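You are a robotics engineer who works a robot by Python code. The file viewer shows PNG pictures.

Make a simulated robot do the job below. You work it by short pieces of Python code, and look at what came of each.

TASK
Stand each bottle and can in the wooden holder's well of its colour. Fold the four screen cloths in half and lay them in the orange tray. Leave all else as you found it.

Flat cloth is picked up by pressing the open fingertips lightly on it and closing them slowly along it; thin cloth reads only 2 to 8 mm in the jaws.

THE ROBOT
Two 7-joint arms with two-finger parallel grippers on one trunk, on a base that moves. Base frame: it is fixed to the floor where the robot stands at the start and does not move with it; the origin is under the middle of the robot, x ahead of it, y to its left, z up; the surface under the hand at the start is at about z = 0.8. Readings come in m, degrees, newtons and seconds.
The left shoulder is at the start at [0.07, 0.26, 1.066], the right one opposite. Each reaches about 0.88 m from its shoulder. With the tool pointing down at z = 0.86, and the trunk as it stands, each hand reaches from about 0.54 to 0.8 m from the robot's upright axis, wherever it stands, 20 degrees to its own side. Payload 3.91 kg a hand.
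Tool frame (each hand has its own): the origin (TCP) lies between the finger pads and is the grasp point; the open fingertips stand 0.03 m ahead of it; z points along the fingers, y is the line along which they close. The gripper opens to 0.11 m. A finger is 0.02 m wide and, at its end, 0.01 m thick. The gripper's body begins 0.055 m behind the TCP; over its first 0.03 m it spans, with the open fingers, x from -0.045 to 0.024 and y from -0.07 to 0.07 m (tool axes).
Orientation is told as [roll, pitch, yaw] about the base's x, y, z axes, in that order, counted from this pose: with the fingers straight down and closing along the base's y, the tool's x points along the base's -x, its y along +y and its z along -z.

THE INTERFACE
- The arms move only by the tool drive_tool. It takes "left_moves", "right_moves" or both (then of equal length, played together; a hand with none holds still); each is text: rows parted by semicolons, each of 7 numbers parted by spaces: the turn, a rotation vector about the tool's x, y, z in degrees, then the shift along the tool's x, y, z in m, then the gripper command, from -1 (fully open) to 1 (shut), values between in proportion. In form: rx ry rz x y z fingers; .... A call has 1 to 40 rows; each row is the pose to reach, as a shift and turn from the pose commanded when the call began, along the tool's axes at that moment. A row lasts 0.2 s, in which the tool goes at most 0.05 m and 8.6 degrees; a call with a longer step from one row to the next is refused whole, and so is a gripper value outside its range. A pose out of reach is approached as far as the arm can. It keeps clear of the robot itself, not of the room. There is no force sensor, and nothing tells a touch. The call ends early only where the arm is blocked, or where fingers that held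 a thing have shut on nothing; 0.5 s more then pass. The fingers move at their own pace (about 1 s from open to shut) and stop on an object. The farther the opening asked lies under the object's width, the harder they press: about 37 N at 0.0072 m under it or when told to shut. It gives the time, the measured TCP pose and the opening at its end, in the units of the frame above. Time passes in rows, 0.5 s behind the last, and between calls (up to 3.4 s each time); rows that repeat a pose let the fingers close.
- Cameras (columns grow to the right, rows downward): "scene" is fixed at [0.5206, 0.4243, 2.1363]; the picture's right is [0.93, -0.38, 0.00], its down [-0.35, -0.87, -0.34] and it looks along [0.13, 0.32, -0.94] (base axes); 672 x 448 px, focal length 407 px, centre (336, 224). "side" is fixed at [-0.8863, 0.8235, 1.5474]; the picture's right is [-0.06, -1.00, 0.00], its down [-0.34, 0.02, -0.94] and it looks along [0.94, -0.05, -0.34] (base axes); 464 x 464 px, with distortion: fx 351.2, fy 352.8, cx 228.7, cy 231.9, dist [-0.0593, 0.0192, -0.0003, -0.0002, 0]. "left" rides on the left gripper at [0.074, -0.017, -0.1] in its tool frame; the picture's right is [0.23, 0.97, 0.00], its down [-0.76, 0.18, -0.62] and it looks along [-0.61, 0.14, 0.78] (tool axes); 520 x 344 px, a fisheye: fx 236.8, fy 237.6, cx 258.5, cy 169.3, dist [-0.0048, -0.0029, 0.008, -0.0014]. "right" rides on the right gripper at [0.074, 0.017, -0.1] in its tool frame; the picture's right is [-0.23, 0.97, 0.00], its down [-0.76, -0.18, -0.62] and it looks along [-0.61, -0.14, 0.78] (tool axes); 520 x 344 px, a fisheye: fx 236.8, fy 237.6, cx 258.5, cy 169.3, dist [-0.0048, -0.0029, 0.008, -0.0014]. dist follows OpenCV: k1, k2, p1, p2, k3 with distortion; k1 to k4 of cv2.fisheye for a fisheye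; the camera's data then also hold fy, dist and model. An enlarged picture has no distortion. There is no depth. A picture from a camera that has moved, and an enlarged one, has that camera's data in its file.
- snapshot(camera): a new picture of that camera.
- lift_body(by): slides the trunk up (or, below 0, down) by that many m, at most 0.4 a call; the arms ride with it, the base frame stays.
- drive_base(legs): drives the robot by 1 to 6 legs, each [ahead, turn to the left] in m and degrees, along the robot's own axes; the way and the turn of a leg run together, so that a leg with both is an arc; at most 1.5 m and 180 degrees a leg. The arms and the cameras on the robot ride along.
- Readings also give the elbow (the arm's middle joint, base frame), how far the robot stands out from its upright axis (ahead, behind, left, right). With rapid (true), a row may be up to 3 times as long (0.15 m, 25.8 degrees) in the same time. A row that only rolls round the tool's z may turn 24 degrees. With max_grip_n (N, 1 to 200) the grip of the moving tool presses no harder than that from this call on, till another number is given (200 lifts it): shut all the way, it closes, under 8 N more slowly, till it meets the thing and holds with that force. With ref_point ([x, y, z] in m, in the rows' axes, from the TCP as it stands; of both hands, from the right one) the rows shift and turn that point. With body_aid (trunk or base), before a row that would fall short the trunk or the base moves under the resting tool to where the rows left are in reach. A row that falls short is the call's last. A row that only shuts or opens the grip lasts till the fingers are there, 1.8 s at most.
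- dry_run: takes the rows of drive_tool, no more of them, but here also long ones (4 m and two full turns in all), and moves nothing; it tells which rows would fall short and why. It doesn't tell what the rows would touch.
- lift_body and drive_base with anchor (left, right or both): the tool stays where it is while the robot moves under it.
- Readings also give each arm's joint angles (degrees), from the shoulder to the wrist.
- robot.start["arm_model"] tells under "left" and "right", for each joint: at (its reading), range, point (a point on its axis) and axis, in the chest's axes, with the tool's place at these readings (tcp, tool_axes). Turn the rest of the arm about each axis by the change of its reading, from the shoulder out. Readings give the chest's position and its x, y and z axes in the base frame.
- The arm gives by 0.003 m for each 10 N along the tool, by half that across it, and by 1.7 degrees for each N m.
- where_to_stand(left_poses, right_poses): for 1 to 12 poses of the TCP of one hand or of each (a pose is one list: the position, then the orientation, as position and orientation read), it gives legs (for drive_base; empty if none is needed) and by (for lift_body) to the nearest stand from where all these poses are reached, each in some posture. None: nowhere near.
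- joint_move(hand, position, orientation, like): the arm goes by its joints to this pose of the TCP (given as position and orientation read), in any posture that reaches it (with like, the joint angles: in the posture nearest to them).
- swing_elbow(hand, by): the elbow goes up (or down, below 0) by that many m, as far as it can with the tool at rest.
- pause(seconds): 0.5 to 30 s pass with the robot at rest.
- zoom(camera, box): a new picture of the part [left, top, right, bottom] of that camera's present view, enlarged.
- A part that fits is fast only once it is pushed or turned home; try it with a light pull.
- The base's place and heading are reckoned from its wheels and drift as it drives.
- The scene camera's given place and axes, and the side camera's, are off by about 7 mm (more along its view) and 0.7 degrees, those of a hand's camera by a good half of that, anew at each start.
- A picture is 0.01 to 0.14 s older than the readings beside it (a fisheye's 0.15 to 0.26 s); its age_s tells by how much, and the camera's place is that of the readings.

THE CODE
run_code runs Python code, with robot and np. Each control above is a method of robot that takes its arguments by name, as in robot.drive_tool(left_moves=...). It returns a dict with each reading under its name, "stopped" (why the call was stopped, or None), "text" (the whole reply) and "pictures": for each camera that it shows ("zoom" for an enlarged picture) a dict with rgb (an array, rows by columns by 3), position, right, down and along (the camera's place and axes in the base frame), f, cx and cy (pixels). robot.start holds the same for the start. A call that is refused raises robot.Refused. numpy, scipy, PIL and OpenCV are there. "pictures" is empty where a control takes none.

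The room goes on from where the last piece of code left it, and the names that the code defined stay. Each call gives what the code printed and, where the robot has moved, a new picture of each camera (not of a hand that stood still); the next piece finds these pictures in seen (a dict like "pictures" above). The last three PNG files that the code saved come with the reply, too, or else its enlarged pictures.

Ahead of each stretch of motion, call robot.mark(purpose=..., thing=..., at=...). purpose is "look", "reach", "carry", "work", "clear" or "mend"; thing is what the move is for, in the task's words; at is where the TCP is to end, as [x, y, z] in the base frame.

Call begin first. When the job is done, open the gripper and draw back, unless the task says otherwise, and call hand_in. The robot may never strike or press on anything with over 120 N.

Request:
begin()

```text
The code runs in /workdir/runs/start0.
clock: 0.0
left_position: [0.1952, 0.6357, 1.0386]
left_orientation: [0.0, -0.1, 0.0]
left_width: 0.11
left_joint angles: [27.7, 137.4, -34.4, 111.0, -75.7, 38.7, 90.6]
left_elbow: [-0.031, 0.529, 1.315]
right_position: [0.4569, 0.0059, 1.0215]
right_orientation: [0.0, 0.0, 0.1]
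right_width: 0.11
right_joint angles: [148.5, -7.9, -133.2, 99.5, -27.5, 49.5, -157.0]
right_elbow: [0.282, -0.186, 1.372]
trunk travel left (down, up): [-0.576, 0.364]
robot x, y, heading: [-0.0023, 0.0018, -0.0]
stands out: [0.51, 0.28, 0.71, 0.32]
chest position: [0.0001, 0.0003, 1.0663]
chest axes: [[1.0, 0.0, -0.0001], [0.0, 1.0, -0.0003], [0.0001, 0.0003, 1.0]]
at 0 s; pictures: scene, right, left, side
```

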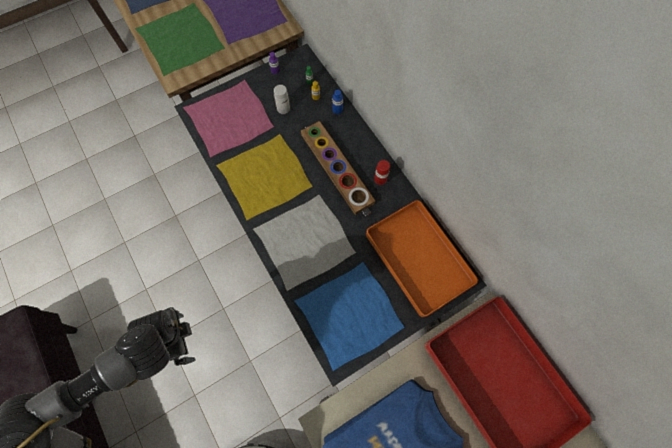

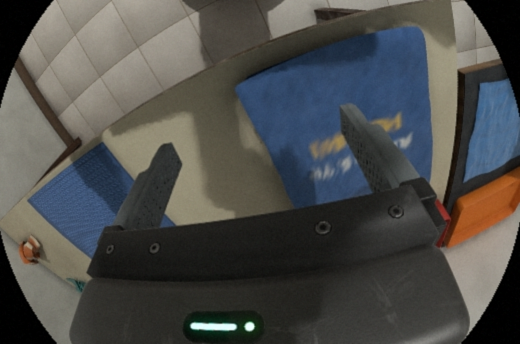

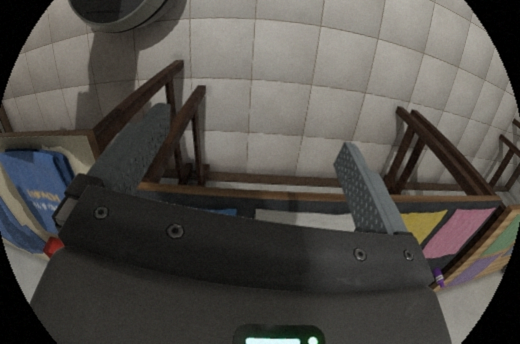

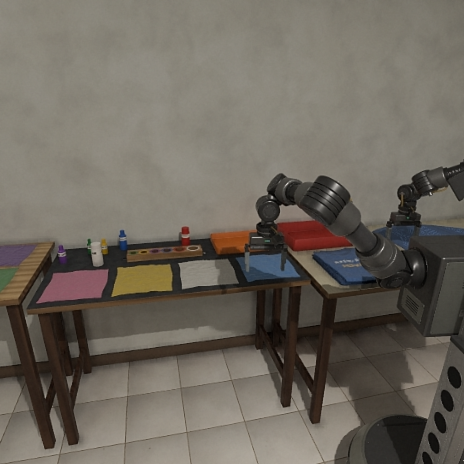

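```python
import json
print({k:(v if k not in('pictures',) else list(v.keys())) for k,v in robot.start.items()})
for k,p in robot.start['pictures'].items():
    print(k,{a:b for a,b in p.items() if a!='rgb'})
from PIL import Image
z1=robot.zoom(camera='scene',box=[255,35,405,185])
z2=robot.zoom(camera='scene',box=[285,105,415,235])
z3=robot.zoom(camera='side',box=[20,200,230,310])
for z in (z1,z2,z3): print({a:(b if a!='rgb' else b.shape) for a,b in z['pictures']['zoom'].items()})
```

```text
{'stopped': None, 'text': 'clock: 0.0\nleft_position: [0.1952, 0.6357, 1.0386]\nleft_orientation: [0.0, -0.1, 0.0]\nleft_width: 0.11\nleft_joint angles: [27.7, 137.4, -34.4, 111.0, -75.7, 38.7, 90.6]\nleft_elbow: [-0.031, 0.529, 1.315]\nright_position: [0.4569, 0.0059, 1.0215]\nright_orientation: [0.0, 0.0, 0.1]\nright_width: 0.11\nright_joint angles: [148.5, -7.9, -133.2, 99.5, -27.5, 49.5, -157.0]\nright_elbow: [0.282, -0.186, 1.372]\ntrunk travel left (down, up): [-0.576, 0.364]\nrobot x, y, heading: [-0.0023, 0.0018, -0.0]\nstands out: [0.51, 0.28, 0.71, 0.32]\nchest position: [0.0001, 0.0003, 1.0663]\nchest axes: [[1.0, 0.0, -0.0001], [0.0, 1.0, -0.0003], [0.0001, 0.0003, 1.0]]', 'clock': 0.0, 'left_position': [0.1952, 0.6357, 1.0386], 'left_orientation': [0.0, -0.1, 0.0], 'left_width': 0.11, 'left_joint angles': [27.7, 137.4, -34.4, 111.0, -75.7, 38.7, 90.6], 'left_elbow': [-0.031, 0.529, 1.315], 'right_position': [0.4569, 0.0059, 1.0215], 'right_orientation': [0.0, 0.0, 0.1], 'right_width': 0.11, 'right_joint angles': [148.5, -7.9, -133.2, 99.5, -27.5, 49.5, -157.0], 'right_elbow': [0.282, -0.186, 1.372], 'trunk travel left (down, up)': [-0.576, 0.364], 'robot x, y, heading': [-0.0023, 0.0018, -0.0], 'stands out': [0.51, 0.28, 0.71, 0.32], 'chest position': [0.0001, 0.0003,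 1.0663], 'chest axes': [[1.0, 0.0, -0.0001], [0.0, 1.0, -0.0003], [0.0001, 0.0003, 1.0]], 'pictures': ['scene', 'right', 'left', 'side'], 'arm_model': {'left': {'at': [27.68, 137.42, -34.37, 111.04, -75.65, 38.66, 90.58], 'range': [[-66.0, 170.0], [-23.0, 147.0], [-147.0, 147.0], [2.0, 144.0], [-84.0, 84.0], [-115.0, 115.0], [-172.0, 172.0]], 'point': [[0.0699, 0.1875, 0.0001], [0.0699, 0.2599, 0.0002], [0.0311, 0.3366, 0.0742], [-0.0314, 0.5287, 0.2484], [0.1941, 0.5866, 0.2232], [0.1947, 0.635, 0.1627], [0.1948, 0.6351, 0.1077]], 'axis': [[0.0, -1.0, -0.0003], [0.8856, -0.0001, 0.4645], [0.342, -0.6764, -0.6522], [-0.2405, 0.608, -0.7567], [-0.007, -0.7806, -0.625], [-0.9999, 0.0101, -0.0015], [-0.0015, -0.0003, 1.0]], 'slides': [False, False, False, False, False, False, False], 'tcp': [0.195, 0.6351, -0.0273], 'tool_axes': [[-1.0, 0.0, -0.0015], [0.0, 1.0, 0.0003], [0.0015, 0.0003, -1.0]]}, 'right': {'at': [148.47, -7.92, -133.17, 99.46, -27.54, 49.47, -156.97], 'range': [[-66.0, 170.0], [-23.0, 147.0], [-147.0, 147.0], [2.0, 144.0], [-84.0, 84.0], [-115.0, 115.0], [-172.0, 172.0]], 'point': [[0.0699, -0.1881, 0.0], [0.0699, -0.2604, 0.0], [0.1287, -0.2448, 0.0959], [0.2823, -0.186, 0.3058], [0.4026, -0.0179, 0.1956], [0.4568, 0.0052, 0.1453], [0.4567, 0.0052, 0.0903]], 'axis': [[0.0, -1.0, -0.0003], [0.8524, 0.0001, -0.5228], [0.5178, 0.1376, 0.8443], [-0.671, 0.6776, 0.3011], [0.598, 0.2545, 0.76], [-0.3923, 0.9198, 0.0007], [-0.0004, 0.0006, -1.0]], 'slides': [False, False, False, False, False, False, False], 'tcp': [0.4567, 0.0053, -0.0447], 'tool_axes': [[-1.0, -0.0012, 0.0004], [-0.0012, 1.0, 0.0006], [-0.0004, 0.0006, -1.0]]}}}
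scene {'position': array([0.5206, 0.4243, 2.1363]), 'right': array([ 0.9269, -0.3754,  0.    ]), 'down': array([-0.353 , -0.8715, -0.3404]), 'along': array([ 0.1278,  0.3155, -0.9403]), 'f': 406.7, 'cx': 336.0, 'cy': 224.0, 'age_s': 0.058}
right {'position': array([0.3825, 0.0229, 1.1213]), 'right': array([ 2.254e-01,  9.742e-01, -7.000e-04]), 'down': array([ 0.7624, -0.176 ,  0.6226]), 'along': array([ 0.6065, -0.141 , -0.7824]), 'f': 236.8, 'cx': 258.5, 'cy': 169.3, 'fy': 237.6, 'dist': array([-0.0048, -0.0029,  0.008 , -0.0014]), 'model': 'fisheye', 'age_s': 0.187}
left {'position': array([0.123 , 0.6187, 1.1383]), 'right': array([-0.2276,  0.9738, -0.0012]), 'down': array([0.7609, 0.1786, 0.6239]), 'along': array([ 0.6076,  0.1412, -0.7815]), 'f': 236.8, 'cx': 258.5, 'cy': 169.3, 'fy': 237.6, 'dist': array([-0.0048, -0.0029,  0.008 , -0.0014]), 'model': 'fisheye', 'age_s': 0.175}
side {'position': array([-0.8863,  0.8235,  1.5474]), 'right': array([-0.0567, -0.9984,  0.    ]), 'down': array([-0.3436,  0.0195, -0.9389]), 'along': array([ 0.9374, -0.0532, -0.3441]), 'f': 351.2, 'cx': 228.7, 'cy': 231.9, 'fy': 352.8, 'dist': array([-0.0593,  0.0192, -0.0003, -0.0002,  0.    ]), 'model': 'radial', 'age_s': 0.064}
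{'position': array([0.5206, 0.4243, 2.1363]), 'right': array([ 0.9269, -0.3754,  0.    ]), 'down': array([-0.353 , -0.8715, -0.3404]), 'along': array([ 0.1278,  0.3155, -0.9403]), 'f': 1214.6, 'cx': 353.9, 'cy': 564.5, 'age_s': 0.058, 'rgb': (448, 672, 3)}
{'position': array([0.5206, 0.4243, 2.1363]), 'right': array([ 0.9269, -0.3754,  0.    ]), 'down': array([-0.353 , -0.8715, -0.3404]), 'along': array([ 0.1278,  0.3155, -0.9403]), 'f': 1401.4, 'cx': 287.8, 'cy': 410.1, 'age_s': 0.058, 'rgb': (448, 672, 3)}
{'position': array([-0.8863,  0.8235,  1.5474]), 'right': array([-0.0567, -0.9984,  0.    ]), 'down': array([-0.3436,  0.0195, -0.9389]), 'along': array([ 0.9374, -0.0532, -0.3441]), 'f': 759.6, 'cx': 461.2, 'cy': 181.0, 'age_s': 0.064, 'rgb': (464, 464, 3)}
at 0 s; pictures: 002_zoom.png, 003_zoom.png, 004_zoom.png
```

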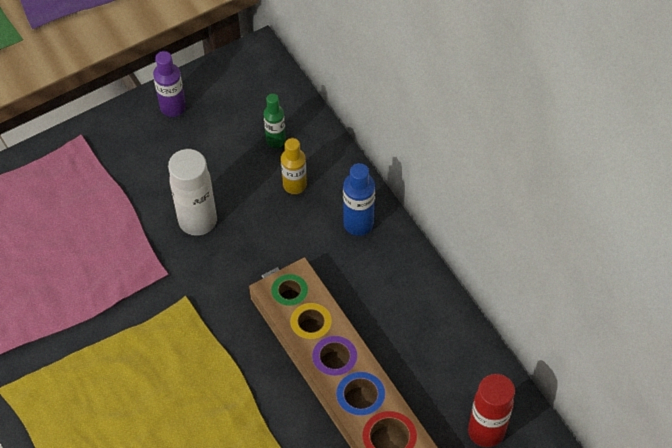

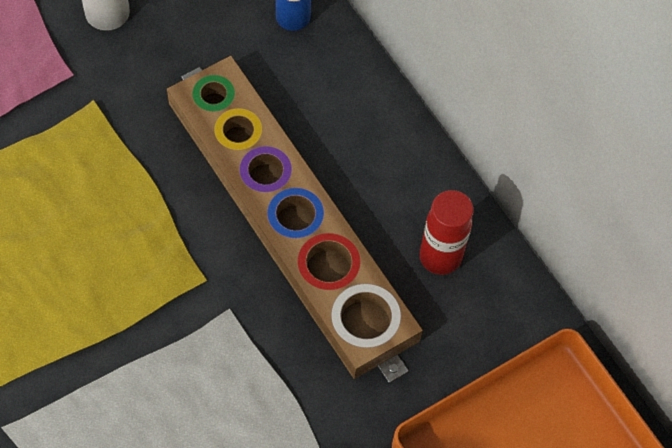

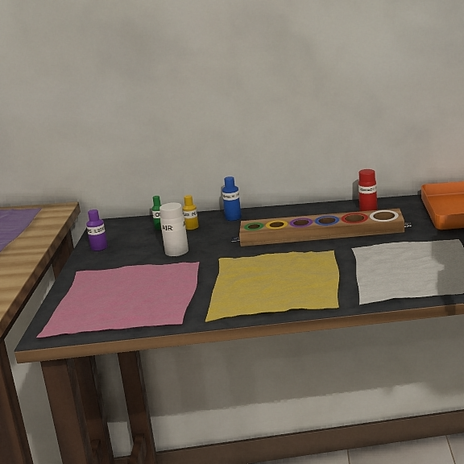

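```python
import cv2
from PIL import Image, ImageDraw
from scipy.spatial.transform import Rotation as Rot
np.set_printoptions(precision=4,suppress=True,linewidth=160)
def ray(p,u,v):
    f=p['f'];fy=p.get('fy',f)
    x=(u-p['cx'])/f;y=(v-p['cy'])/fy
    m=p.get('model')
    if m=='fisheye':
        td=np.hypot(x,y);t=td;k=p['dist']
        for _ in range(20):
            t=td/(1+k[0]*t**2+k[1]*t**4+k[2]*t**6+k[3]*t**8)
        s=np.sin(t)/max(td,1e-9);d=np.array([x*s,y*s,np.cos(t)])
    elif m=='radial':
        K=np.array([[f,0,p['cx']],[0,fy,p['cy']],[0,0,1.]])
        q=cv2.undistortPoints(np.array([[[u,v]]],float),K,np.array(p['dist']))[0,0];d=np.array([q[0],q[1],1])
    else: d=np.array([x,y,1.])
    w=d[0]*np.array(p['right'])+d[1]*np.array(p['down'])+d[2]*np.array(p['along'])
    return np.array(p['position']),w/np.linalg.norm(w)
def onz(p,u,v,z):
    o,d=ray(p,u,v);return o+d*(z-o[2])/d[2]
def proj(p,P):
    r=np.array(P)-p['position'];x,y,z=r@p['right'],r@p['down'],r@p['along']
    f=p['f'];fy=p.get('fy',f);m=p.get('model')
    if m=='fisheye':
        rr=np.hypot(x,y);t=np.arctan2(rr,z);k=p['dist'];td=t*(1+k[0]*t**2+k[1]*t**4+k[2]*t**6+k[3]*t**8)
        return np.array([p['cx']+f*td*x/max(rr,1e-9),p['cy']+fy*td*y/max(rr,1e-9)])
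    x/=z;y/=z
    if m=='radial':
        k=p['dist'];r2=x*x+y*y;s=1+k[0]*r2+k[1]*r2*r2
        x,y=x*s+2*k[2]*x*y+k[3]*(r2+2*x*x),y*s+k[2]*(r2+2*y*y)+2*k[3]*x*y
    return np.array([p['cx']+f*x,p['cy']+fy*y])
def tri(*obs):
    A=np.zeros((3,3));b=np.zeros(3);R=[]
    for p,u,v in obs:
        o,d=ray(p,u,v);M=np.eye(3)-np.outer(d,d);A+=M;b+=M@o;R.append((o,M))
    X=np.linalg.solve(A,b)
    return X,[round(float(np.linalg.norm(M@(X-o))),4) for o,M in R]
def zoom(cam,box):
    return robot.zoom(camera=cam,box=[int(b) for b in box])['pictures']['zoom']
def save(p,name,s=2):
    im=Image.fromarray(p['rgb']);im=im.resize((im.width*s,im.height*s),Image.LANCZOS);im.save(name)
Z1,Z2,Z3=[z['pictures']['zoom'] for z in (z1,z2,z3)]
SC=robot.start['pictures']['scene'];SD=robot.start['pictures']['side']
A=zoom('side',[50,215,130,295]);B=zoom('side',[120,205,200,285]);C=zoom('scene',[255,45,367,120])
save(A,'a.png');save(B,'b.png');save(C,'c.png')
```

```text
at 0 s; pictures: a.png, b.png, c.png
```

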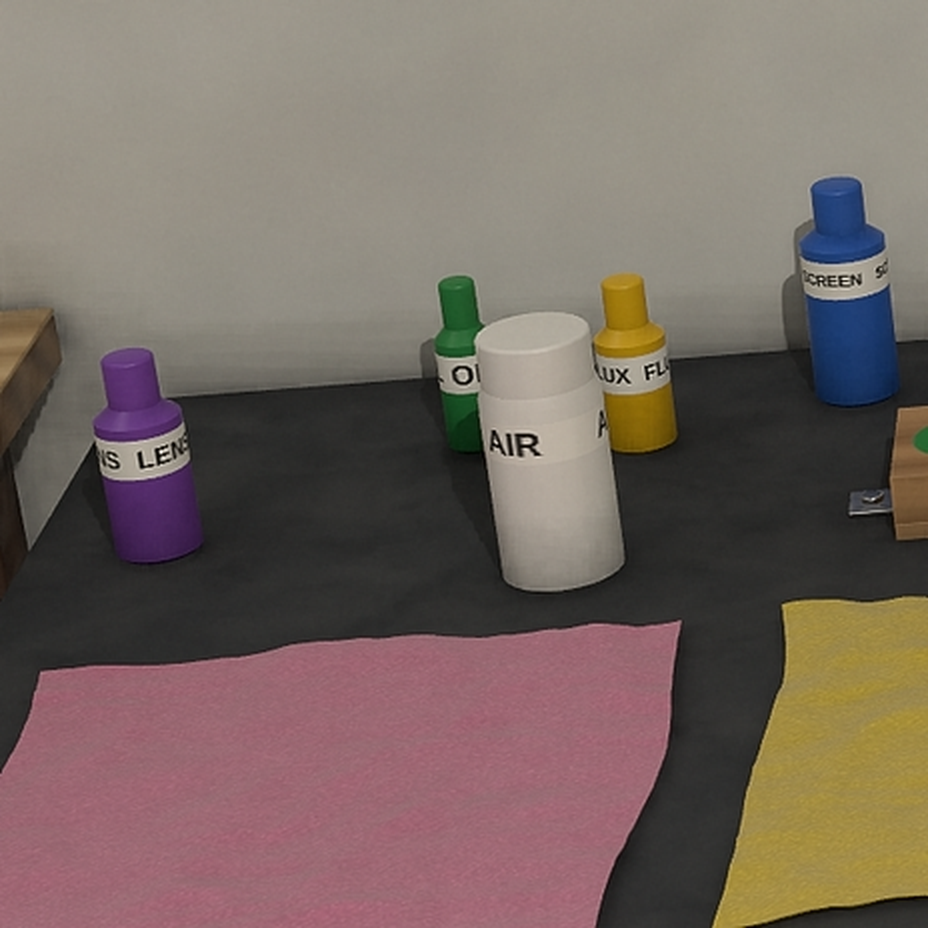

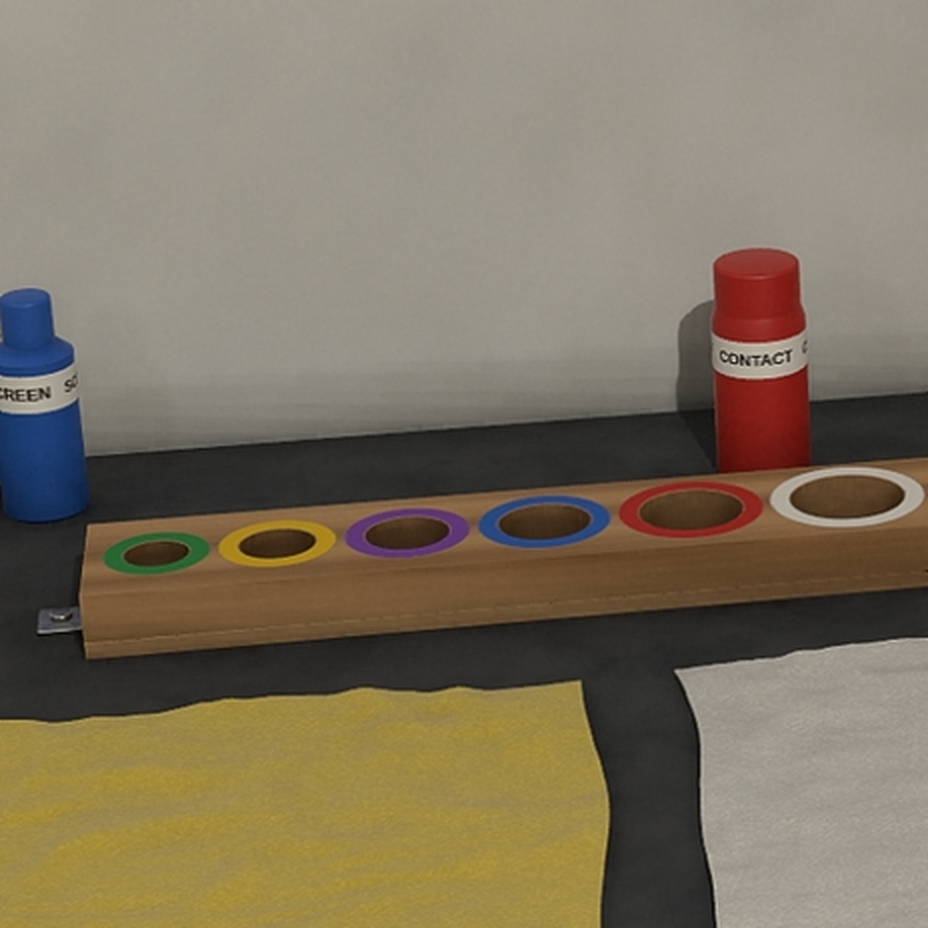

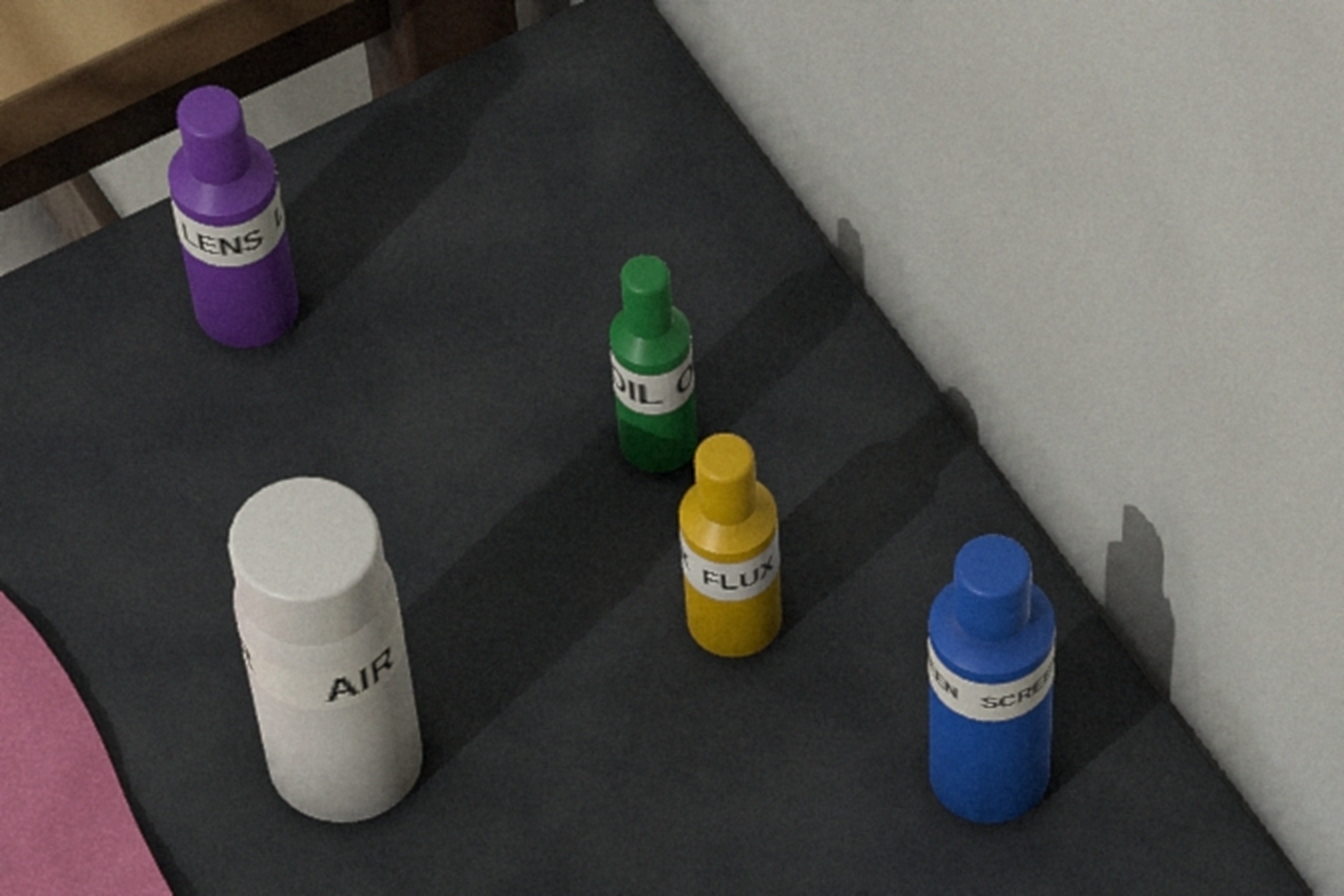

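```python
D=zoom('scene',[285,112,399,222]);E=zoom('side',[150,205,310,305]);F=zoom('scene',[240,180,500,395])
save(D,'a.png');save(E,'b.png');save(F,'c.png')
print(D['f'],E['f'],F['f'])
```

```text
1656.2 1012.6 847.4
at 0 s; pictures: a.png, b.png, c.png
```

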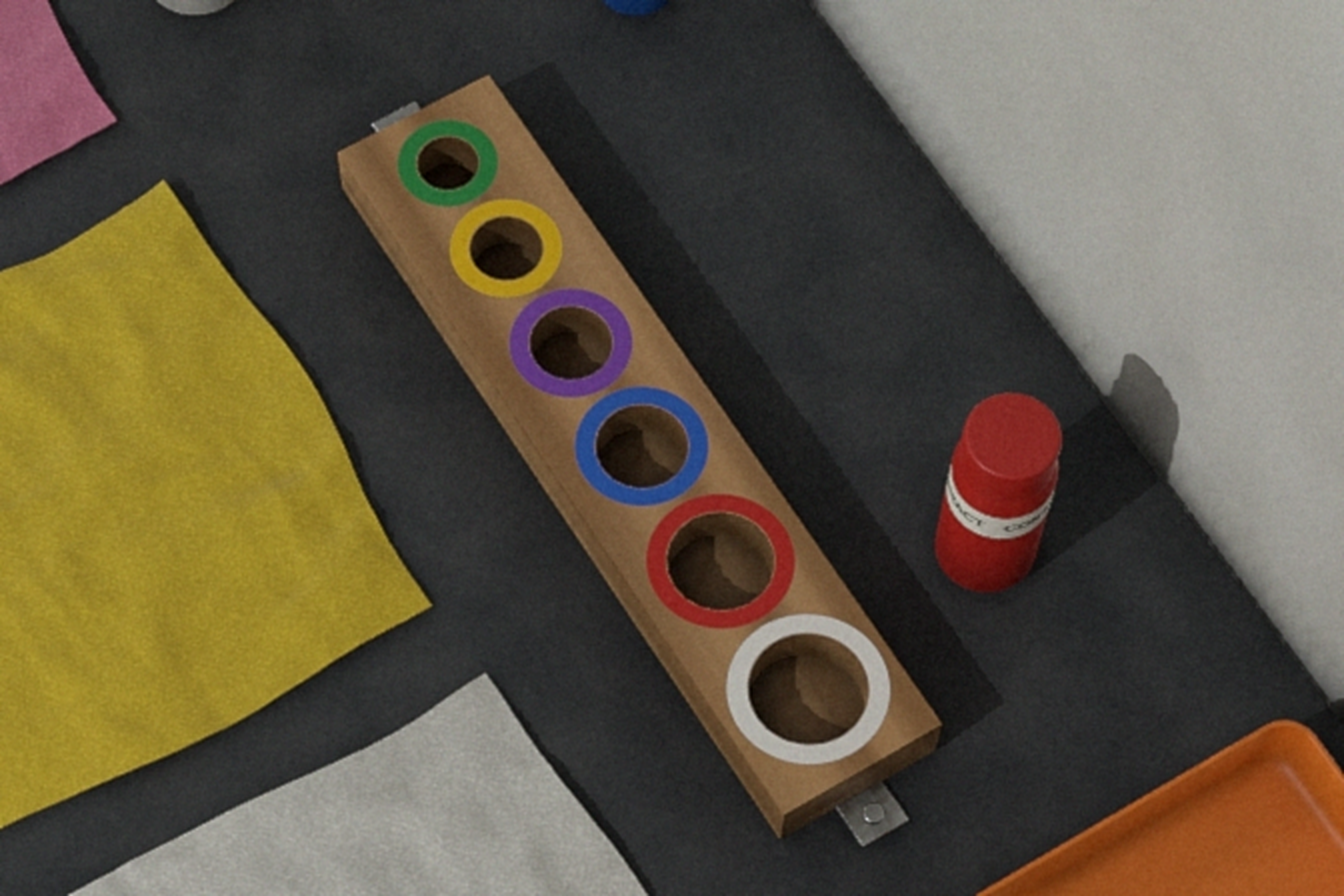

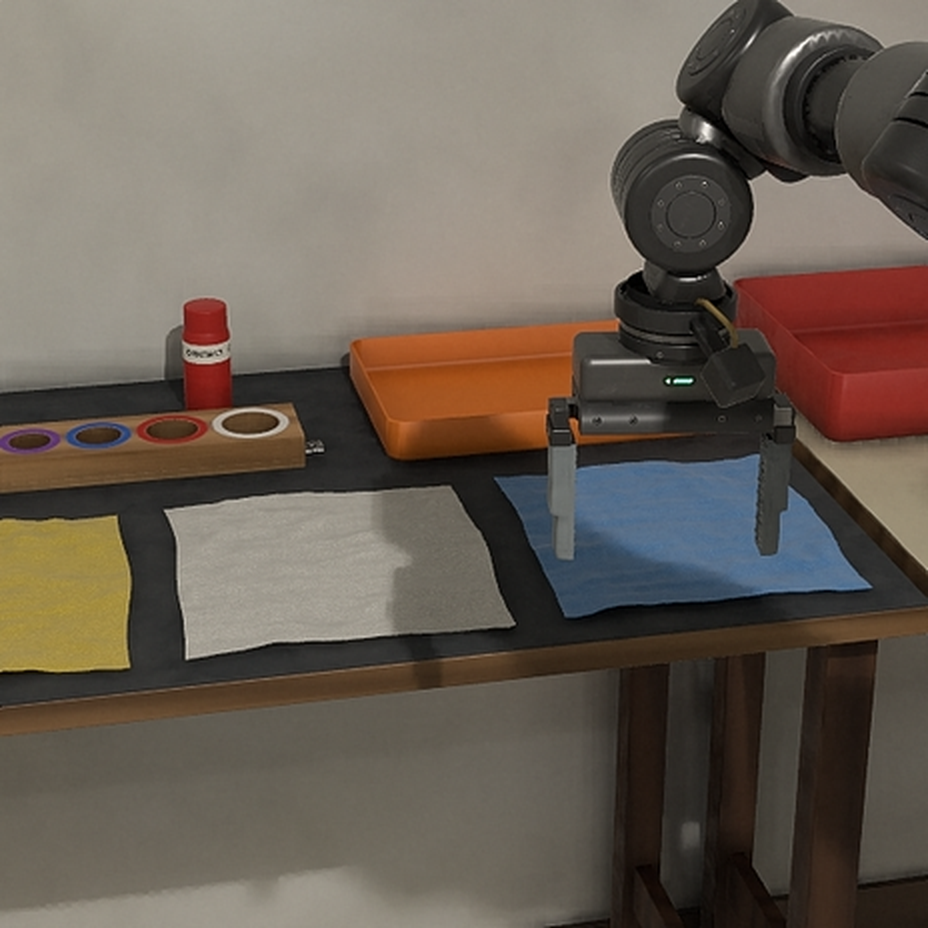

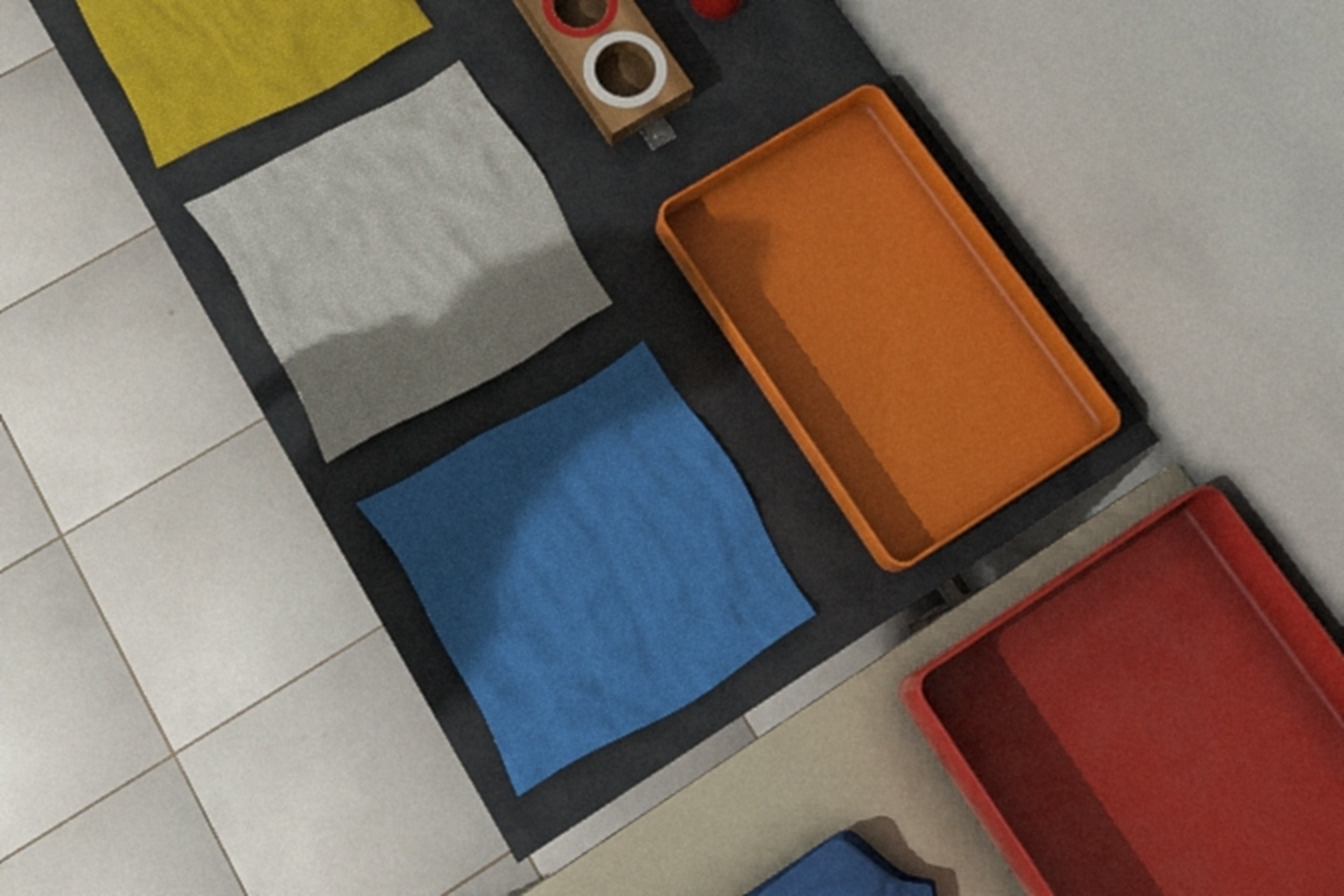

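```python
def h(p,u,v,s=2): return (p,u/s,v/s)
pts={
'purple_top':[h(C,209,112),h(A,127,357)],
'green_top':[h(C,645,276),h(A,456,283)],
'yellow_top':[h(C,724,458),h(A,623,281)],
'blue_top':[h(C,992,564),h(A,836,186)],
'white_top':[h(C,305,539),h(A,531,333)],
'red_top':[h(D,1011,435),h(B,756,263)],
'w_green':[h(D,448,163),h(B,156,553)],
'w_yellow':[h(D,506,248),h(B,277,544)],
'w_purple':[h(D,571,343),h(B,407,533)],
'w_blue':[h(D,641,446),h(B,545,521)],
'w_red':[h(D,721,561),h(B,691,510)],
'w_white':[h(D,808,689),h(B,847,496)],
'Y_far_r':[h(D,432,605),h(B,581,681)],
'Y_far_l':[h(D,164,180),h(A,782,603)],
'P_far_r':[h(D,117,121),h(A,681,621)],
'W_far_l':[h(D,486,673),h(B,676,670)],
'W_far_r':[h(F,612,303),h(E,451,486)],
'W_near_l':[h(F,184,205),h(E,186,659)],
'W_near_r':[h(F,328,463),h(E,516,625)],
'B_far_l':[h(F,643,341),h(E,495,478)],
'B_near_l':[h(F,357,503),h(E,566,617)],
'B_near_r':[h(F,519,796),h(E,872,588)],
'Y_near_r':[h(F,158,168),h(E,130,668)],
'tray_far_l':[h(F,872,86),h(E,353,341)],
'tray_near_l':[h(F,658,218),h(E,388,419)],
}
T={}
for k,o in pts.items():
    T[k],e=tri(*o);print(k,T[k],e)
G=zoom('scene',[165,60,335,230]);H=zoom('side',[20,230,190,330]);save(G,'a.png');save(H,'b.png')
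```

```text
purple_top [0.7204 1.5558 0.906 ] [0.0042, 0.0042]
green_top [0.8282 1.4532 0.8953] [0.0039, 0.0039]
yellow_top [0.826  1.3782 0.8956] [0.0043, 0.0043]
blue_top [0.8808 1.2927 0.92  ] [0.0044, 0.0044]
white_top [0.6916 1.3757 0.9244] [0.0042, 0.0042]
red_top [0.9118 0.9615 0.919 ] [0.0047, 0.0047]
w_green [0.7574 1.2159 0.8444] [0.0044, 0.0044]
w_yellow [0.7657 1.1653 0.8439] [0.0046, 0.0046]
w_purple [0.7748 1.1099 0.8437] [0.0045, 0.0045]
w_blue [0.784  1.0506 0.8441] [0.0047, 0.0047]
w_red [0.7952 0.9868 0.843 ] [0.0046, 0.0046]
w_white [0.8063 0.9174 0.8433] [0.0045, 0.0045]
Y_far_r [0.6754 1.0258 0.8164] [0.0051, 0.0051]
Y_far_l [0.6378 1.2703 0.8217] [0.0045, 0.0045]
P_far_r [0.6284 1.3097 0.8192] [0.0045, 0.0045]
W_far_l [0.6855 0.9868 0.8157] [0.0052, 0.0052]
W_far_r [0.7216 0.742  0.8145] [0.0056, 0.0056]
W_near_l [0.4276 0.9512 0.816 ] [0.0054, 0.0054]
W_near_r [0.4651 0.7064 0.8153] [0.005, 0.005]
B_far_l [0.7319 0.703  0.8165] [0.0058, 0.0058]
B_near_l [0.4753 0.668  0.8156] [0.0055, 0.0055]
B_near_r [0.5117 0.4233 0.8133] [0.005, 0.005]
Y_near_r [0.4178 0.9907 0.8154] [0.0052, 0.0052]
tray_far_l [0.9863 0.8234 0.8527] [0.0049, 0.0049]
tray_near_l [0.7785 0.7894 0.8534] [0.0002, 0.0002]
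at 0 s; pictures: a.png, b.png
```

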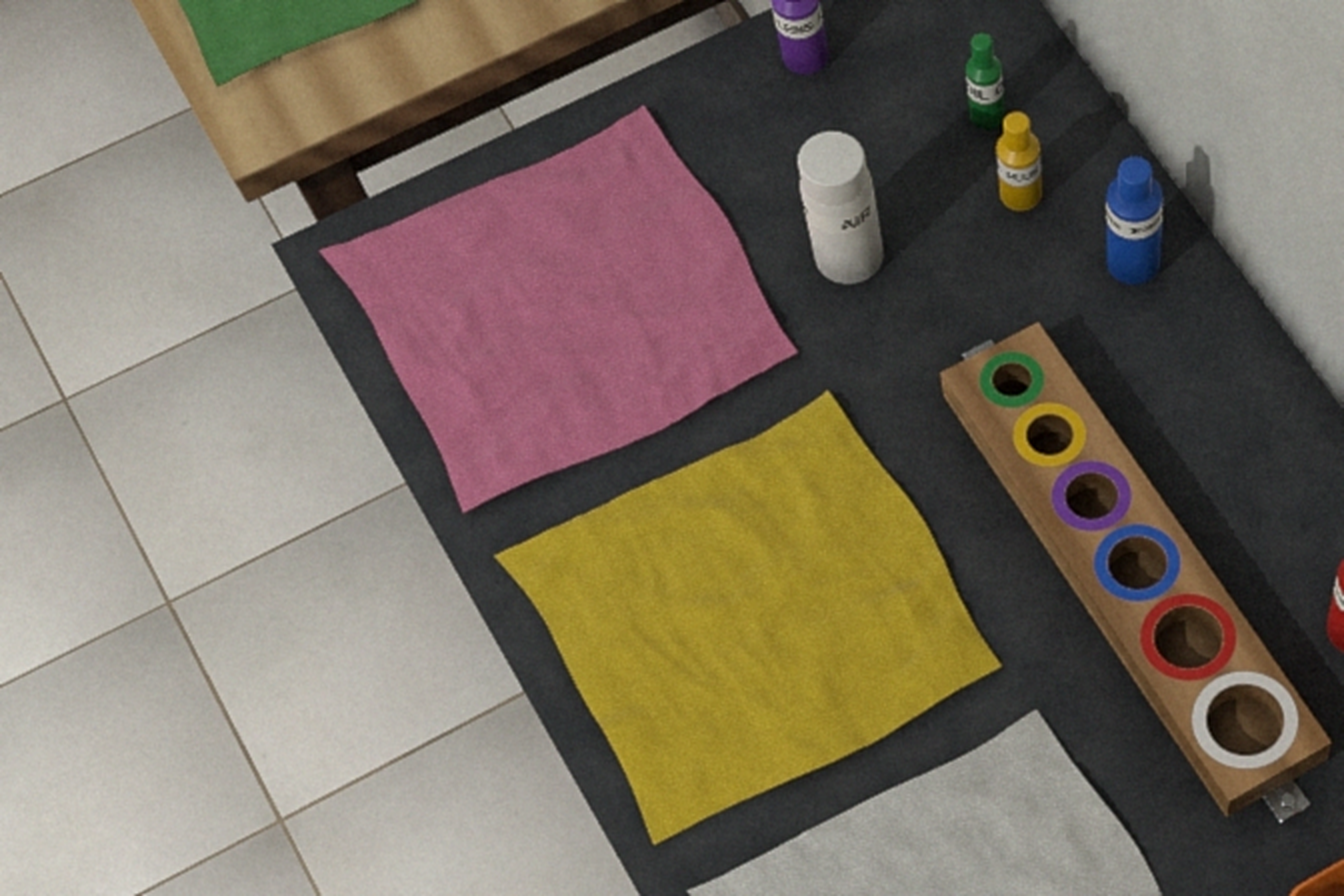

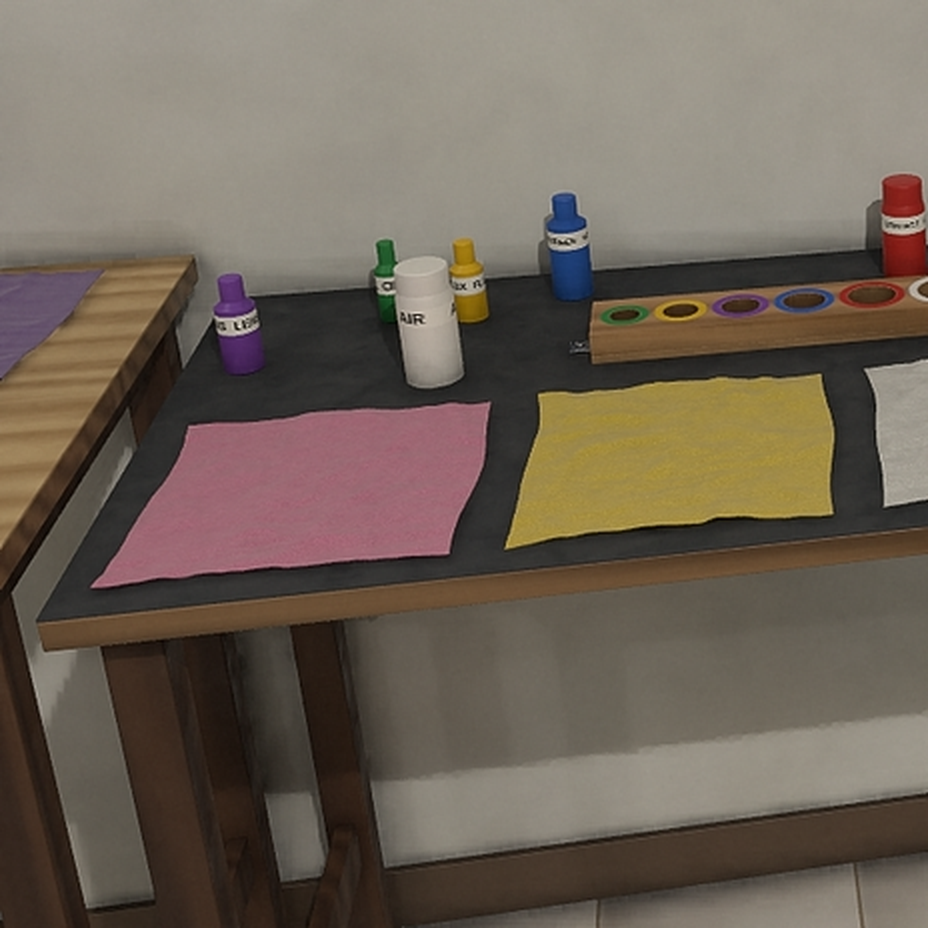

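```python
more={'P_far_l':[h(G,645,105),h(H,188,426)],'P_near_l':[h(G,319,250),h(H,91,587)],'P_near_r':[h(G,463,513),h(H,449,554)],'Y_near_l':[h(G,495,555),h(H,505,548)],
'tab_near_l':[h(G,273,243),h(H,38,622)],'tab2_near_r':[h(G,243,185),h(H,-8,585)]}
for k,o in more.items():
    T[k],e=tri(*o);print(k,T[k],e)
zt=0.813
T['tab_near_r']=onz(F,519/2,860/2,zt);T['tab_far_r']=onz(F,1158/2,438/2,zt);T['tab_far_l']=onz(Z1,268,27,zt)
T['wall_a']=onz(D,1165/2,482/2,zt);T['wall_b']=onz(C,1170/2,703/2,zt)
for k,(a,b) in dict(tr1=(872,80),tr2=(652,212),tr3=(890,578),tr4=(1128,422)).items(): T[k]=onz(F,a/2,b/2,0.853)
d=T['tab_near_l']-T['tab_near_r'];ang=np.arctan2(-d[0],d[1]);print(np.degrees(ang))
d=T['w_green']-T['w_white'];print(np.degrees(np.arctan2(-d[0],d[1])))
ang=np.radians(8.4)
def Rz(a): return Rot.from_euler('z',a).as_matrix()
for k,v in T.items(): print(k,Rz(-ang)@v)
I=zoom('side',[264,150,464,464]);J=zoom('scene',[0,200,330,448]);save(I,'a.png');save(J,'b.png')
```

```text
P_far_l [0.5932 1.5553 0.8206] [0.0045, 0.0045]
P_near_l [0.3346 1.5197 0.8208] [0.0057, 0.0057]
P_near_r [0.3708 1.2739 0.818 ] [0.0054, 0.0054]
Y_near_l [0.3817 1.2356 0.8153] [0.0055, 0.0055]
tab_near_l [0.3039 1.5447 0.8122] [0.0063, 0.0063]
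tab2_near_r [0.3022 1.5704 0.8458] [0.0081, 0.0081]
9.465466975384377
9.295831255031086
purple_top [0.9399 1.4339 0.906 ]
green_top [1.0316 1.3166 0.8953]
yellow_top [1.0185 1.2428 0.8956]
blue_top [1.0602 1.1502 0.92  ]
white_top [0.8851 1.2599 0.9244]
red_top [1.0425 0.818  0.919 ]
w_green [0.9269 1.0922 0.8444]
w_yellow [0.9277 1.0409 0.8439]
w_purple [0.9286 0.9848 0.8437]
w_blue [0.9291 0.9248 0.8441]
w_red [0.9309 0.8601 0.843 ]
w_white [0.9316 0.7898 0.8433]
Y_far_r [0.818  0.9161 0.8164]
Y_far_l [0.8165 1.1635 0.8217]
P_far_r [0.813  1.2039 0.8192]
W_far_l [0.8223 0.8761 0.8157]
W_far_r [0.8223 0.6286 0.8145]
W_near_l [0.562  0.8785 0.816 ]
W_near_r [0.5633 0.6309 0.8153]
B_far_l [0.8268 0.5885 0.8165]
B_near_l [0.5678 0.5914 0.8156]
B_near_r [0.568  0.344  0.8133]
Y_near_r [0.558  0.919  0.8154]
tray_far_l [1.096  0.6705 0.8527]
tray_near_l [0.8855 0.6672 0.8534]
P_far_l [0.8141 1.452  0.8206]
P_near_l [0.553  1.4546 0.8208]
P_near_r [0.5529 1.2061 0.818 ]
Y_near_l [0.5581 1.1665 0.8153]
tab_near_l [0.5263 1.4838 0.8122]
tab2_near_r [0.5283 1.5095 0.8458]
tab_near_r [0.5481 0.3108 0.813 ]
tab_far_r [1.1378 0.3224 0.813 ]
tab_far_l [1.1173 1.4966 0.813 ]
wall_a [1.1314 0.8101 0.813 ]
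wall_b [1.1265 1.1508 0.813 ]
tr1 [1.1008 0.6797 0.853 ]
tr2 [0.884  0.6739 0.853 ]
tr3 [0.8847 0.3402 0.853 ]
tr4 [1.1087 0.3445 0.853 ]
at 0 s; pictures: a.png, b.png
```

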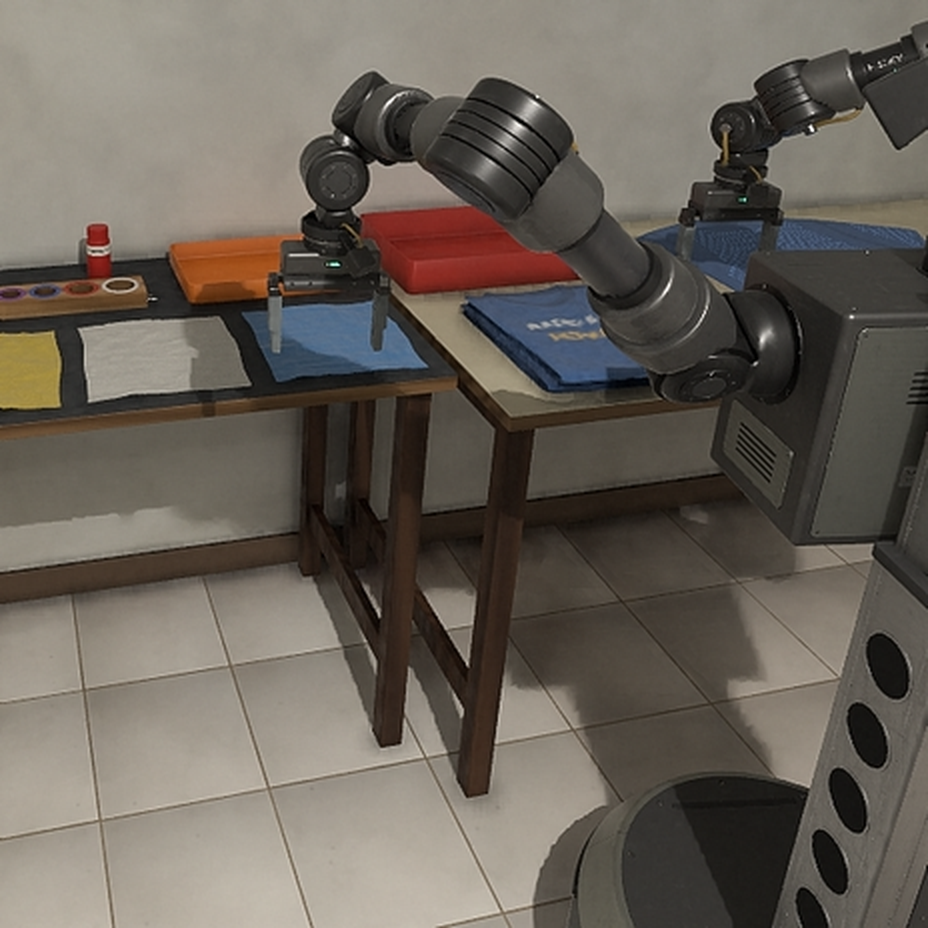

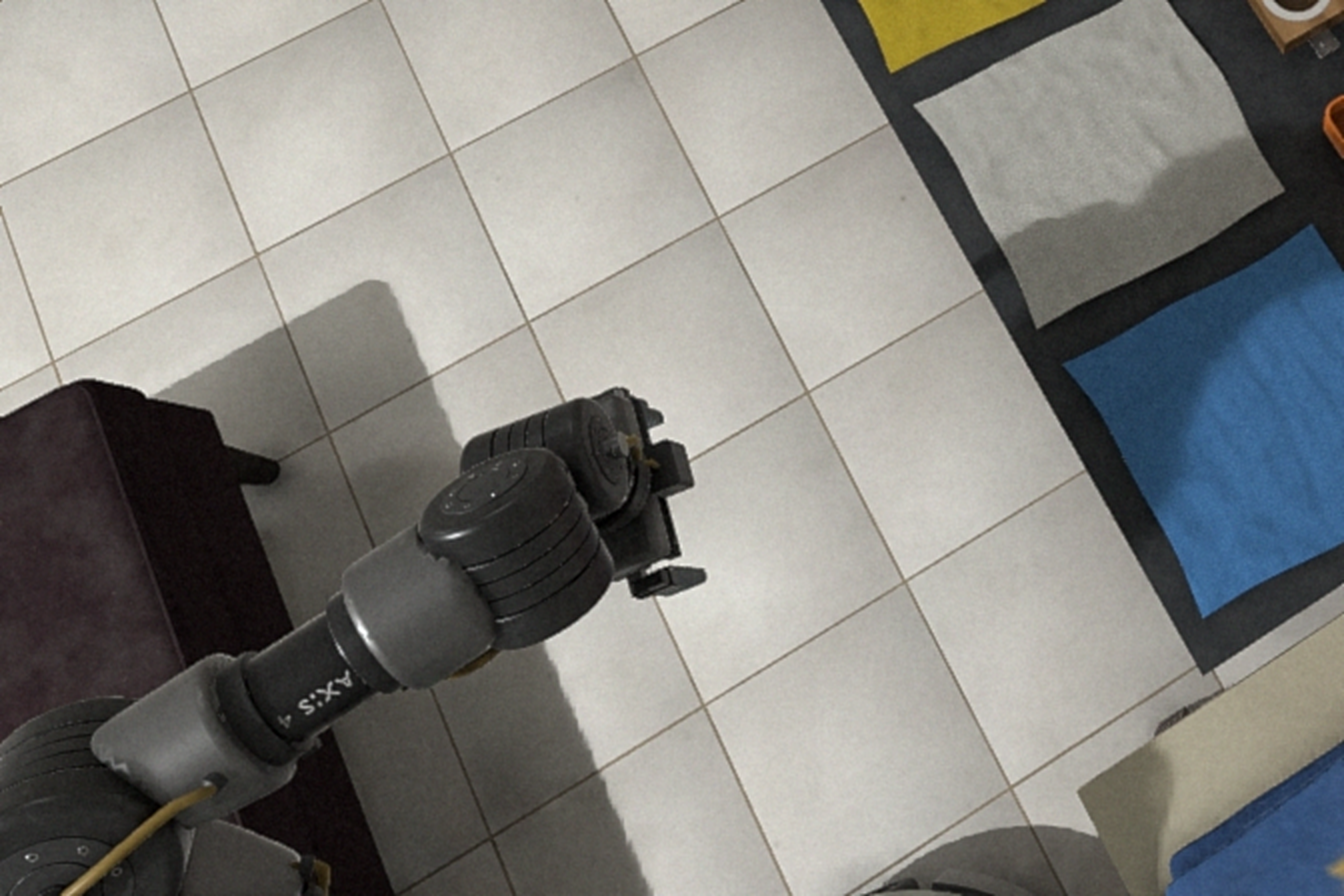

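```python
from scipy.optimize import least_squares
ang=np.radians(9.35)
TU={k:Rz(-ang)@v for k,v in T.items()}
for k,v in TU.items(): print(k,v)
AM=robot.start['arm_model']
def rotm(ax,a):
    x,y,z=ax;K=np.array([[0,-z,y],[z,0,-x],[-y,x,0]]);return np.eye(3)+np.sin(a)*K+(1-np.cos(a))*K@K
_M={}
for hd in AM:
    m=AM[hd];_M[hd]=dict(at=np.array(m['at']),pt=np.array(m['point']),ax=np.array([np.array(a)/np.linalg.norm(a) for a in m['axis']]),tcp=np.array(m['tcp']),R=Rot.from_matrix(np.array(m['tool_axes']).T).as_matrix(),rng=np.array(m['range']))
def fk(hd,q,full=False):
    m=_M[hd];R=np.eye(3);t=np.zeros(3);P=[];Ax=[]
    for i in range(7):
        P.append(R@m['pt'][i]+t);Ax.append(R@m['ax'][i])
        Ri=rotm(m['ax'][i],np.radians(q[i]-m['at'][i]));ti=m['pt'][i]-Ri@m['pt'][i]
        t=R@ti+t;R=R@Ri
    if full: return R@m['tcp']+t,R@m['R'],np.array(P),np.array(Ax)
    return R@m['tcp']+t,R@m['R']
R0=np.diag([-1.,1,-1])
def Rori(o): return Rot.from_euler('xyz',o,degrees=True).as_matrix()@R0
def oriR(R): return Rot.from_matrix(R@R0.T).as_euler('xyz',degrees=True)
def ik(hd,p,R,q0,margin=4,it=60):
    m=_M[hd];q=np.array(q0,float);lo=m['rng'][:,0]+margin;hi=m['rng'][:,1]-margin;q=np.clip(q,lo,hi)
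    for _ in range(it):
        pp,RR,P,Ax=fk(hd,q,True)
        e=np.r_[p-pp,0.25*Rot.from_matrix(R@RR.T).as_rotvec()]
        if np.linalg.norm(e)<3e-4: break
        Jm=np.vstack([np.cross(Ax,pp-P).T,0.25*Ax.T]);act=np.ones(7,bool)
        for _2 in range(3):
            Ja=Jm*act;dq=Ja.T@np.linalg.solve(Ja@Ja.T+4e-4*np.eye(6),e)
            bad=((q<=lo)&(dq<0))|((q>=hi)&(dq>0))
            if not (bad&act).any(): break
            act&=~bad
        dq=np.degrees(dq);dq*=min(1,15/max(abs(dq).max(),1e-9));q=np.clip(q+dq,lo,hi)
    return q,np.linalg.norm(e)
qL0=_M['left']['at'].copy();qR0=_M['right']['at'].copy()
for hd in('left','right'):
    _,_,P,_=fk(hd,_M[hd]['at'],True);print(np.linalg.norm(P[3]-P[1]),np.linalg.norm(P[5]-P[3]),np.linalg.norm(P[4]-P[3]))
import time;t0=time.time()
print(ik('left',np.array([0.6,0.2,-0.2]),Rori([0,0,0]),qL0),time.time()-t0)
print(ik('left',np.array([0.6,0.2,-0.2]),Rori([0,0,0]),qR0))
print(robot.where_to_stand(left_poses=[list(T[k])+[0,0,9.4] for k in('purple_top','green_top','blue_top','w_white')])['text'])
```

```text
purple_top [0.9636 1.4181 0.906 ]
green_top [1.0532 1.2993 0.8953]
yellow_top [1.039  1.2257 0.8956]
blue_top [1.0791 1.1324 0.92  ]
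white_top [0.9059 1.2451 0.9244]
red_top [1.0559 0.8006 0.919 ]
w_green [0.9449 1.0767 0.8444]
w_yellow [0.9448 1.0254 0.8439]
w_purple [0.9448 0.9693 0.8437]
w_blue [0.9443 0.9092 0.8441]
w_red [0.945  0.8445 0.843 ]
w_white [0.9446 0.7743 0.8433]
Y_far_r [0.8331 0.9025 0.8164]
Y_far_l [0.8357 1.1498 0.8217]
P_far_r [0.8328 1.1902 0.8192]
W_far_l [0.8368 0.8624 0.8157]
W_far_r [0.8326 0.6149 0.8145]
W_near_l [0.5765 0.8691 0.816 ]
W_near_r [0.5737 0.6214 0.8153]
B_far_l [0.8364 0.5747 0.8165]
B_near_l [0.5775 0.5819 0.8156]
B_near_r [0.5737 0.3345 0.8133]
Y_near_r [0.5732 0.9096 0.8154]
tray_far_l [1.1069 0.6522 0.8527]
tray_near_l [0.8964 0.6525 0.8534]
P_far_l [0.838  1.4383 0.8206]
P_near_l [0.5771 1.4452 0.8208]
P_near_r [0.5728 1.1967 0.818 ]
Y_near_l [0.5774 1.1571 0.8153]
tab_near_l [0.5508 1.4748 0.8122]
tab2_near_r [0.5533 1.5005 0.8458]
tab_near_r [0.5532 0.3017 0.813 ]
tab_far_r [1.143  0.3034 0.813 ]
tab_far_l [1.142  1.4779 0.813 ]
wall_a [1.1447 0.7912 0.813 ]
wall_b [1.1454 1.1319 0.813 ]
tr1 [1.112  0.6613 0.853 ]
tr2 [0.8951 0.6591 0.853 ]
tr3 [0.8903 0.3254 0.853 ]
tr4 [1.1142 0.3261 0.853 ]
0.37962925335121367 0.2641313877599556 0.2341745075792837
0.37968771378594807 0.30457829863599933 0.2342514461001255
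(array([-62.    , 143.    ,  58.5302, 104.3234, -57.0831,  14.9771, 158.1972]), np.float64(0.08982982255404269)) 0.01318669319152832
(array([ 126.3841,    8.6035, -143.    ,  101.4083,  -40.4679,   20.1855, -168.    ]), np.float64(0.08728502219407547))
legs: [[0.0, 61.4], [0.9397, 0.0], [0.0, -61.4]]
by: 0.0
at 0 s; pictures: scene, side
```

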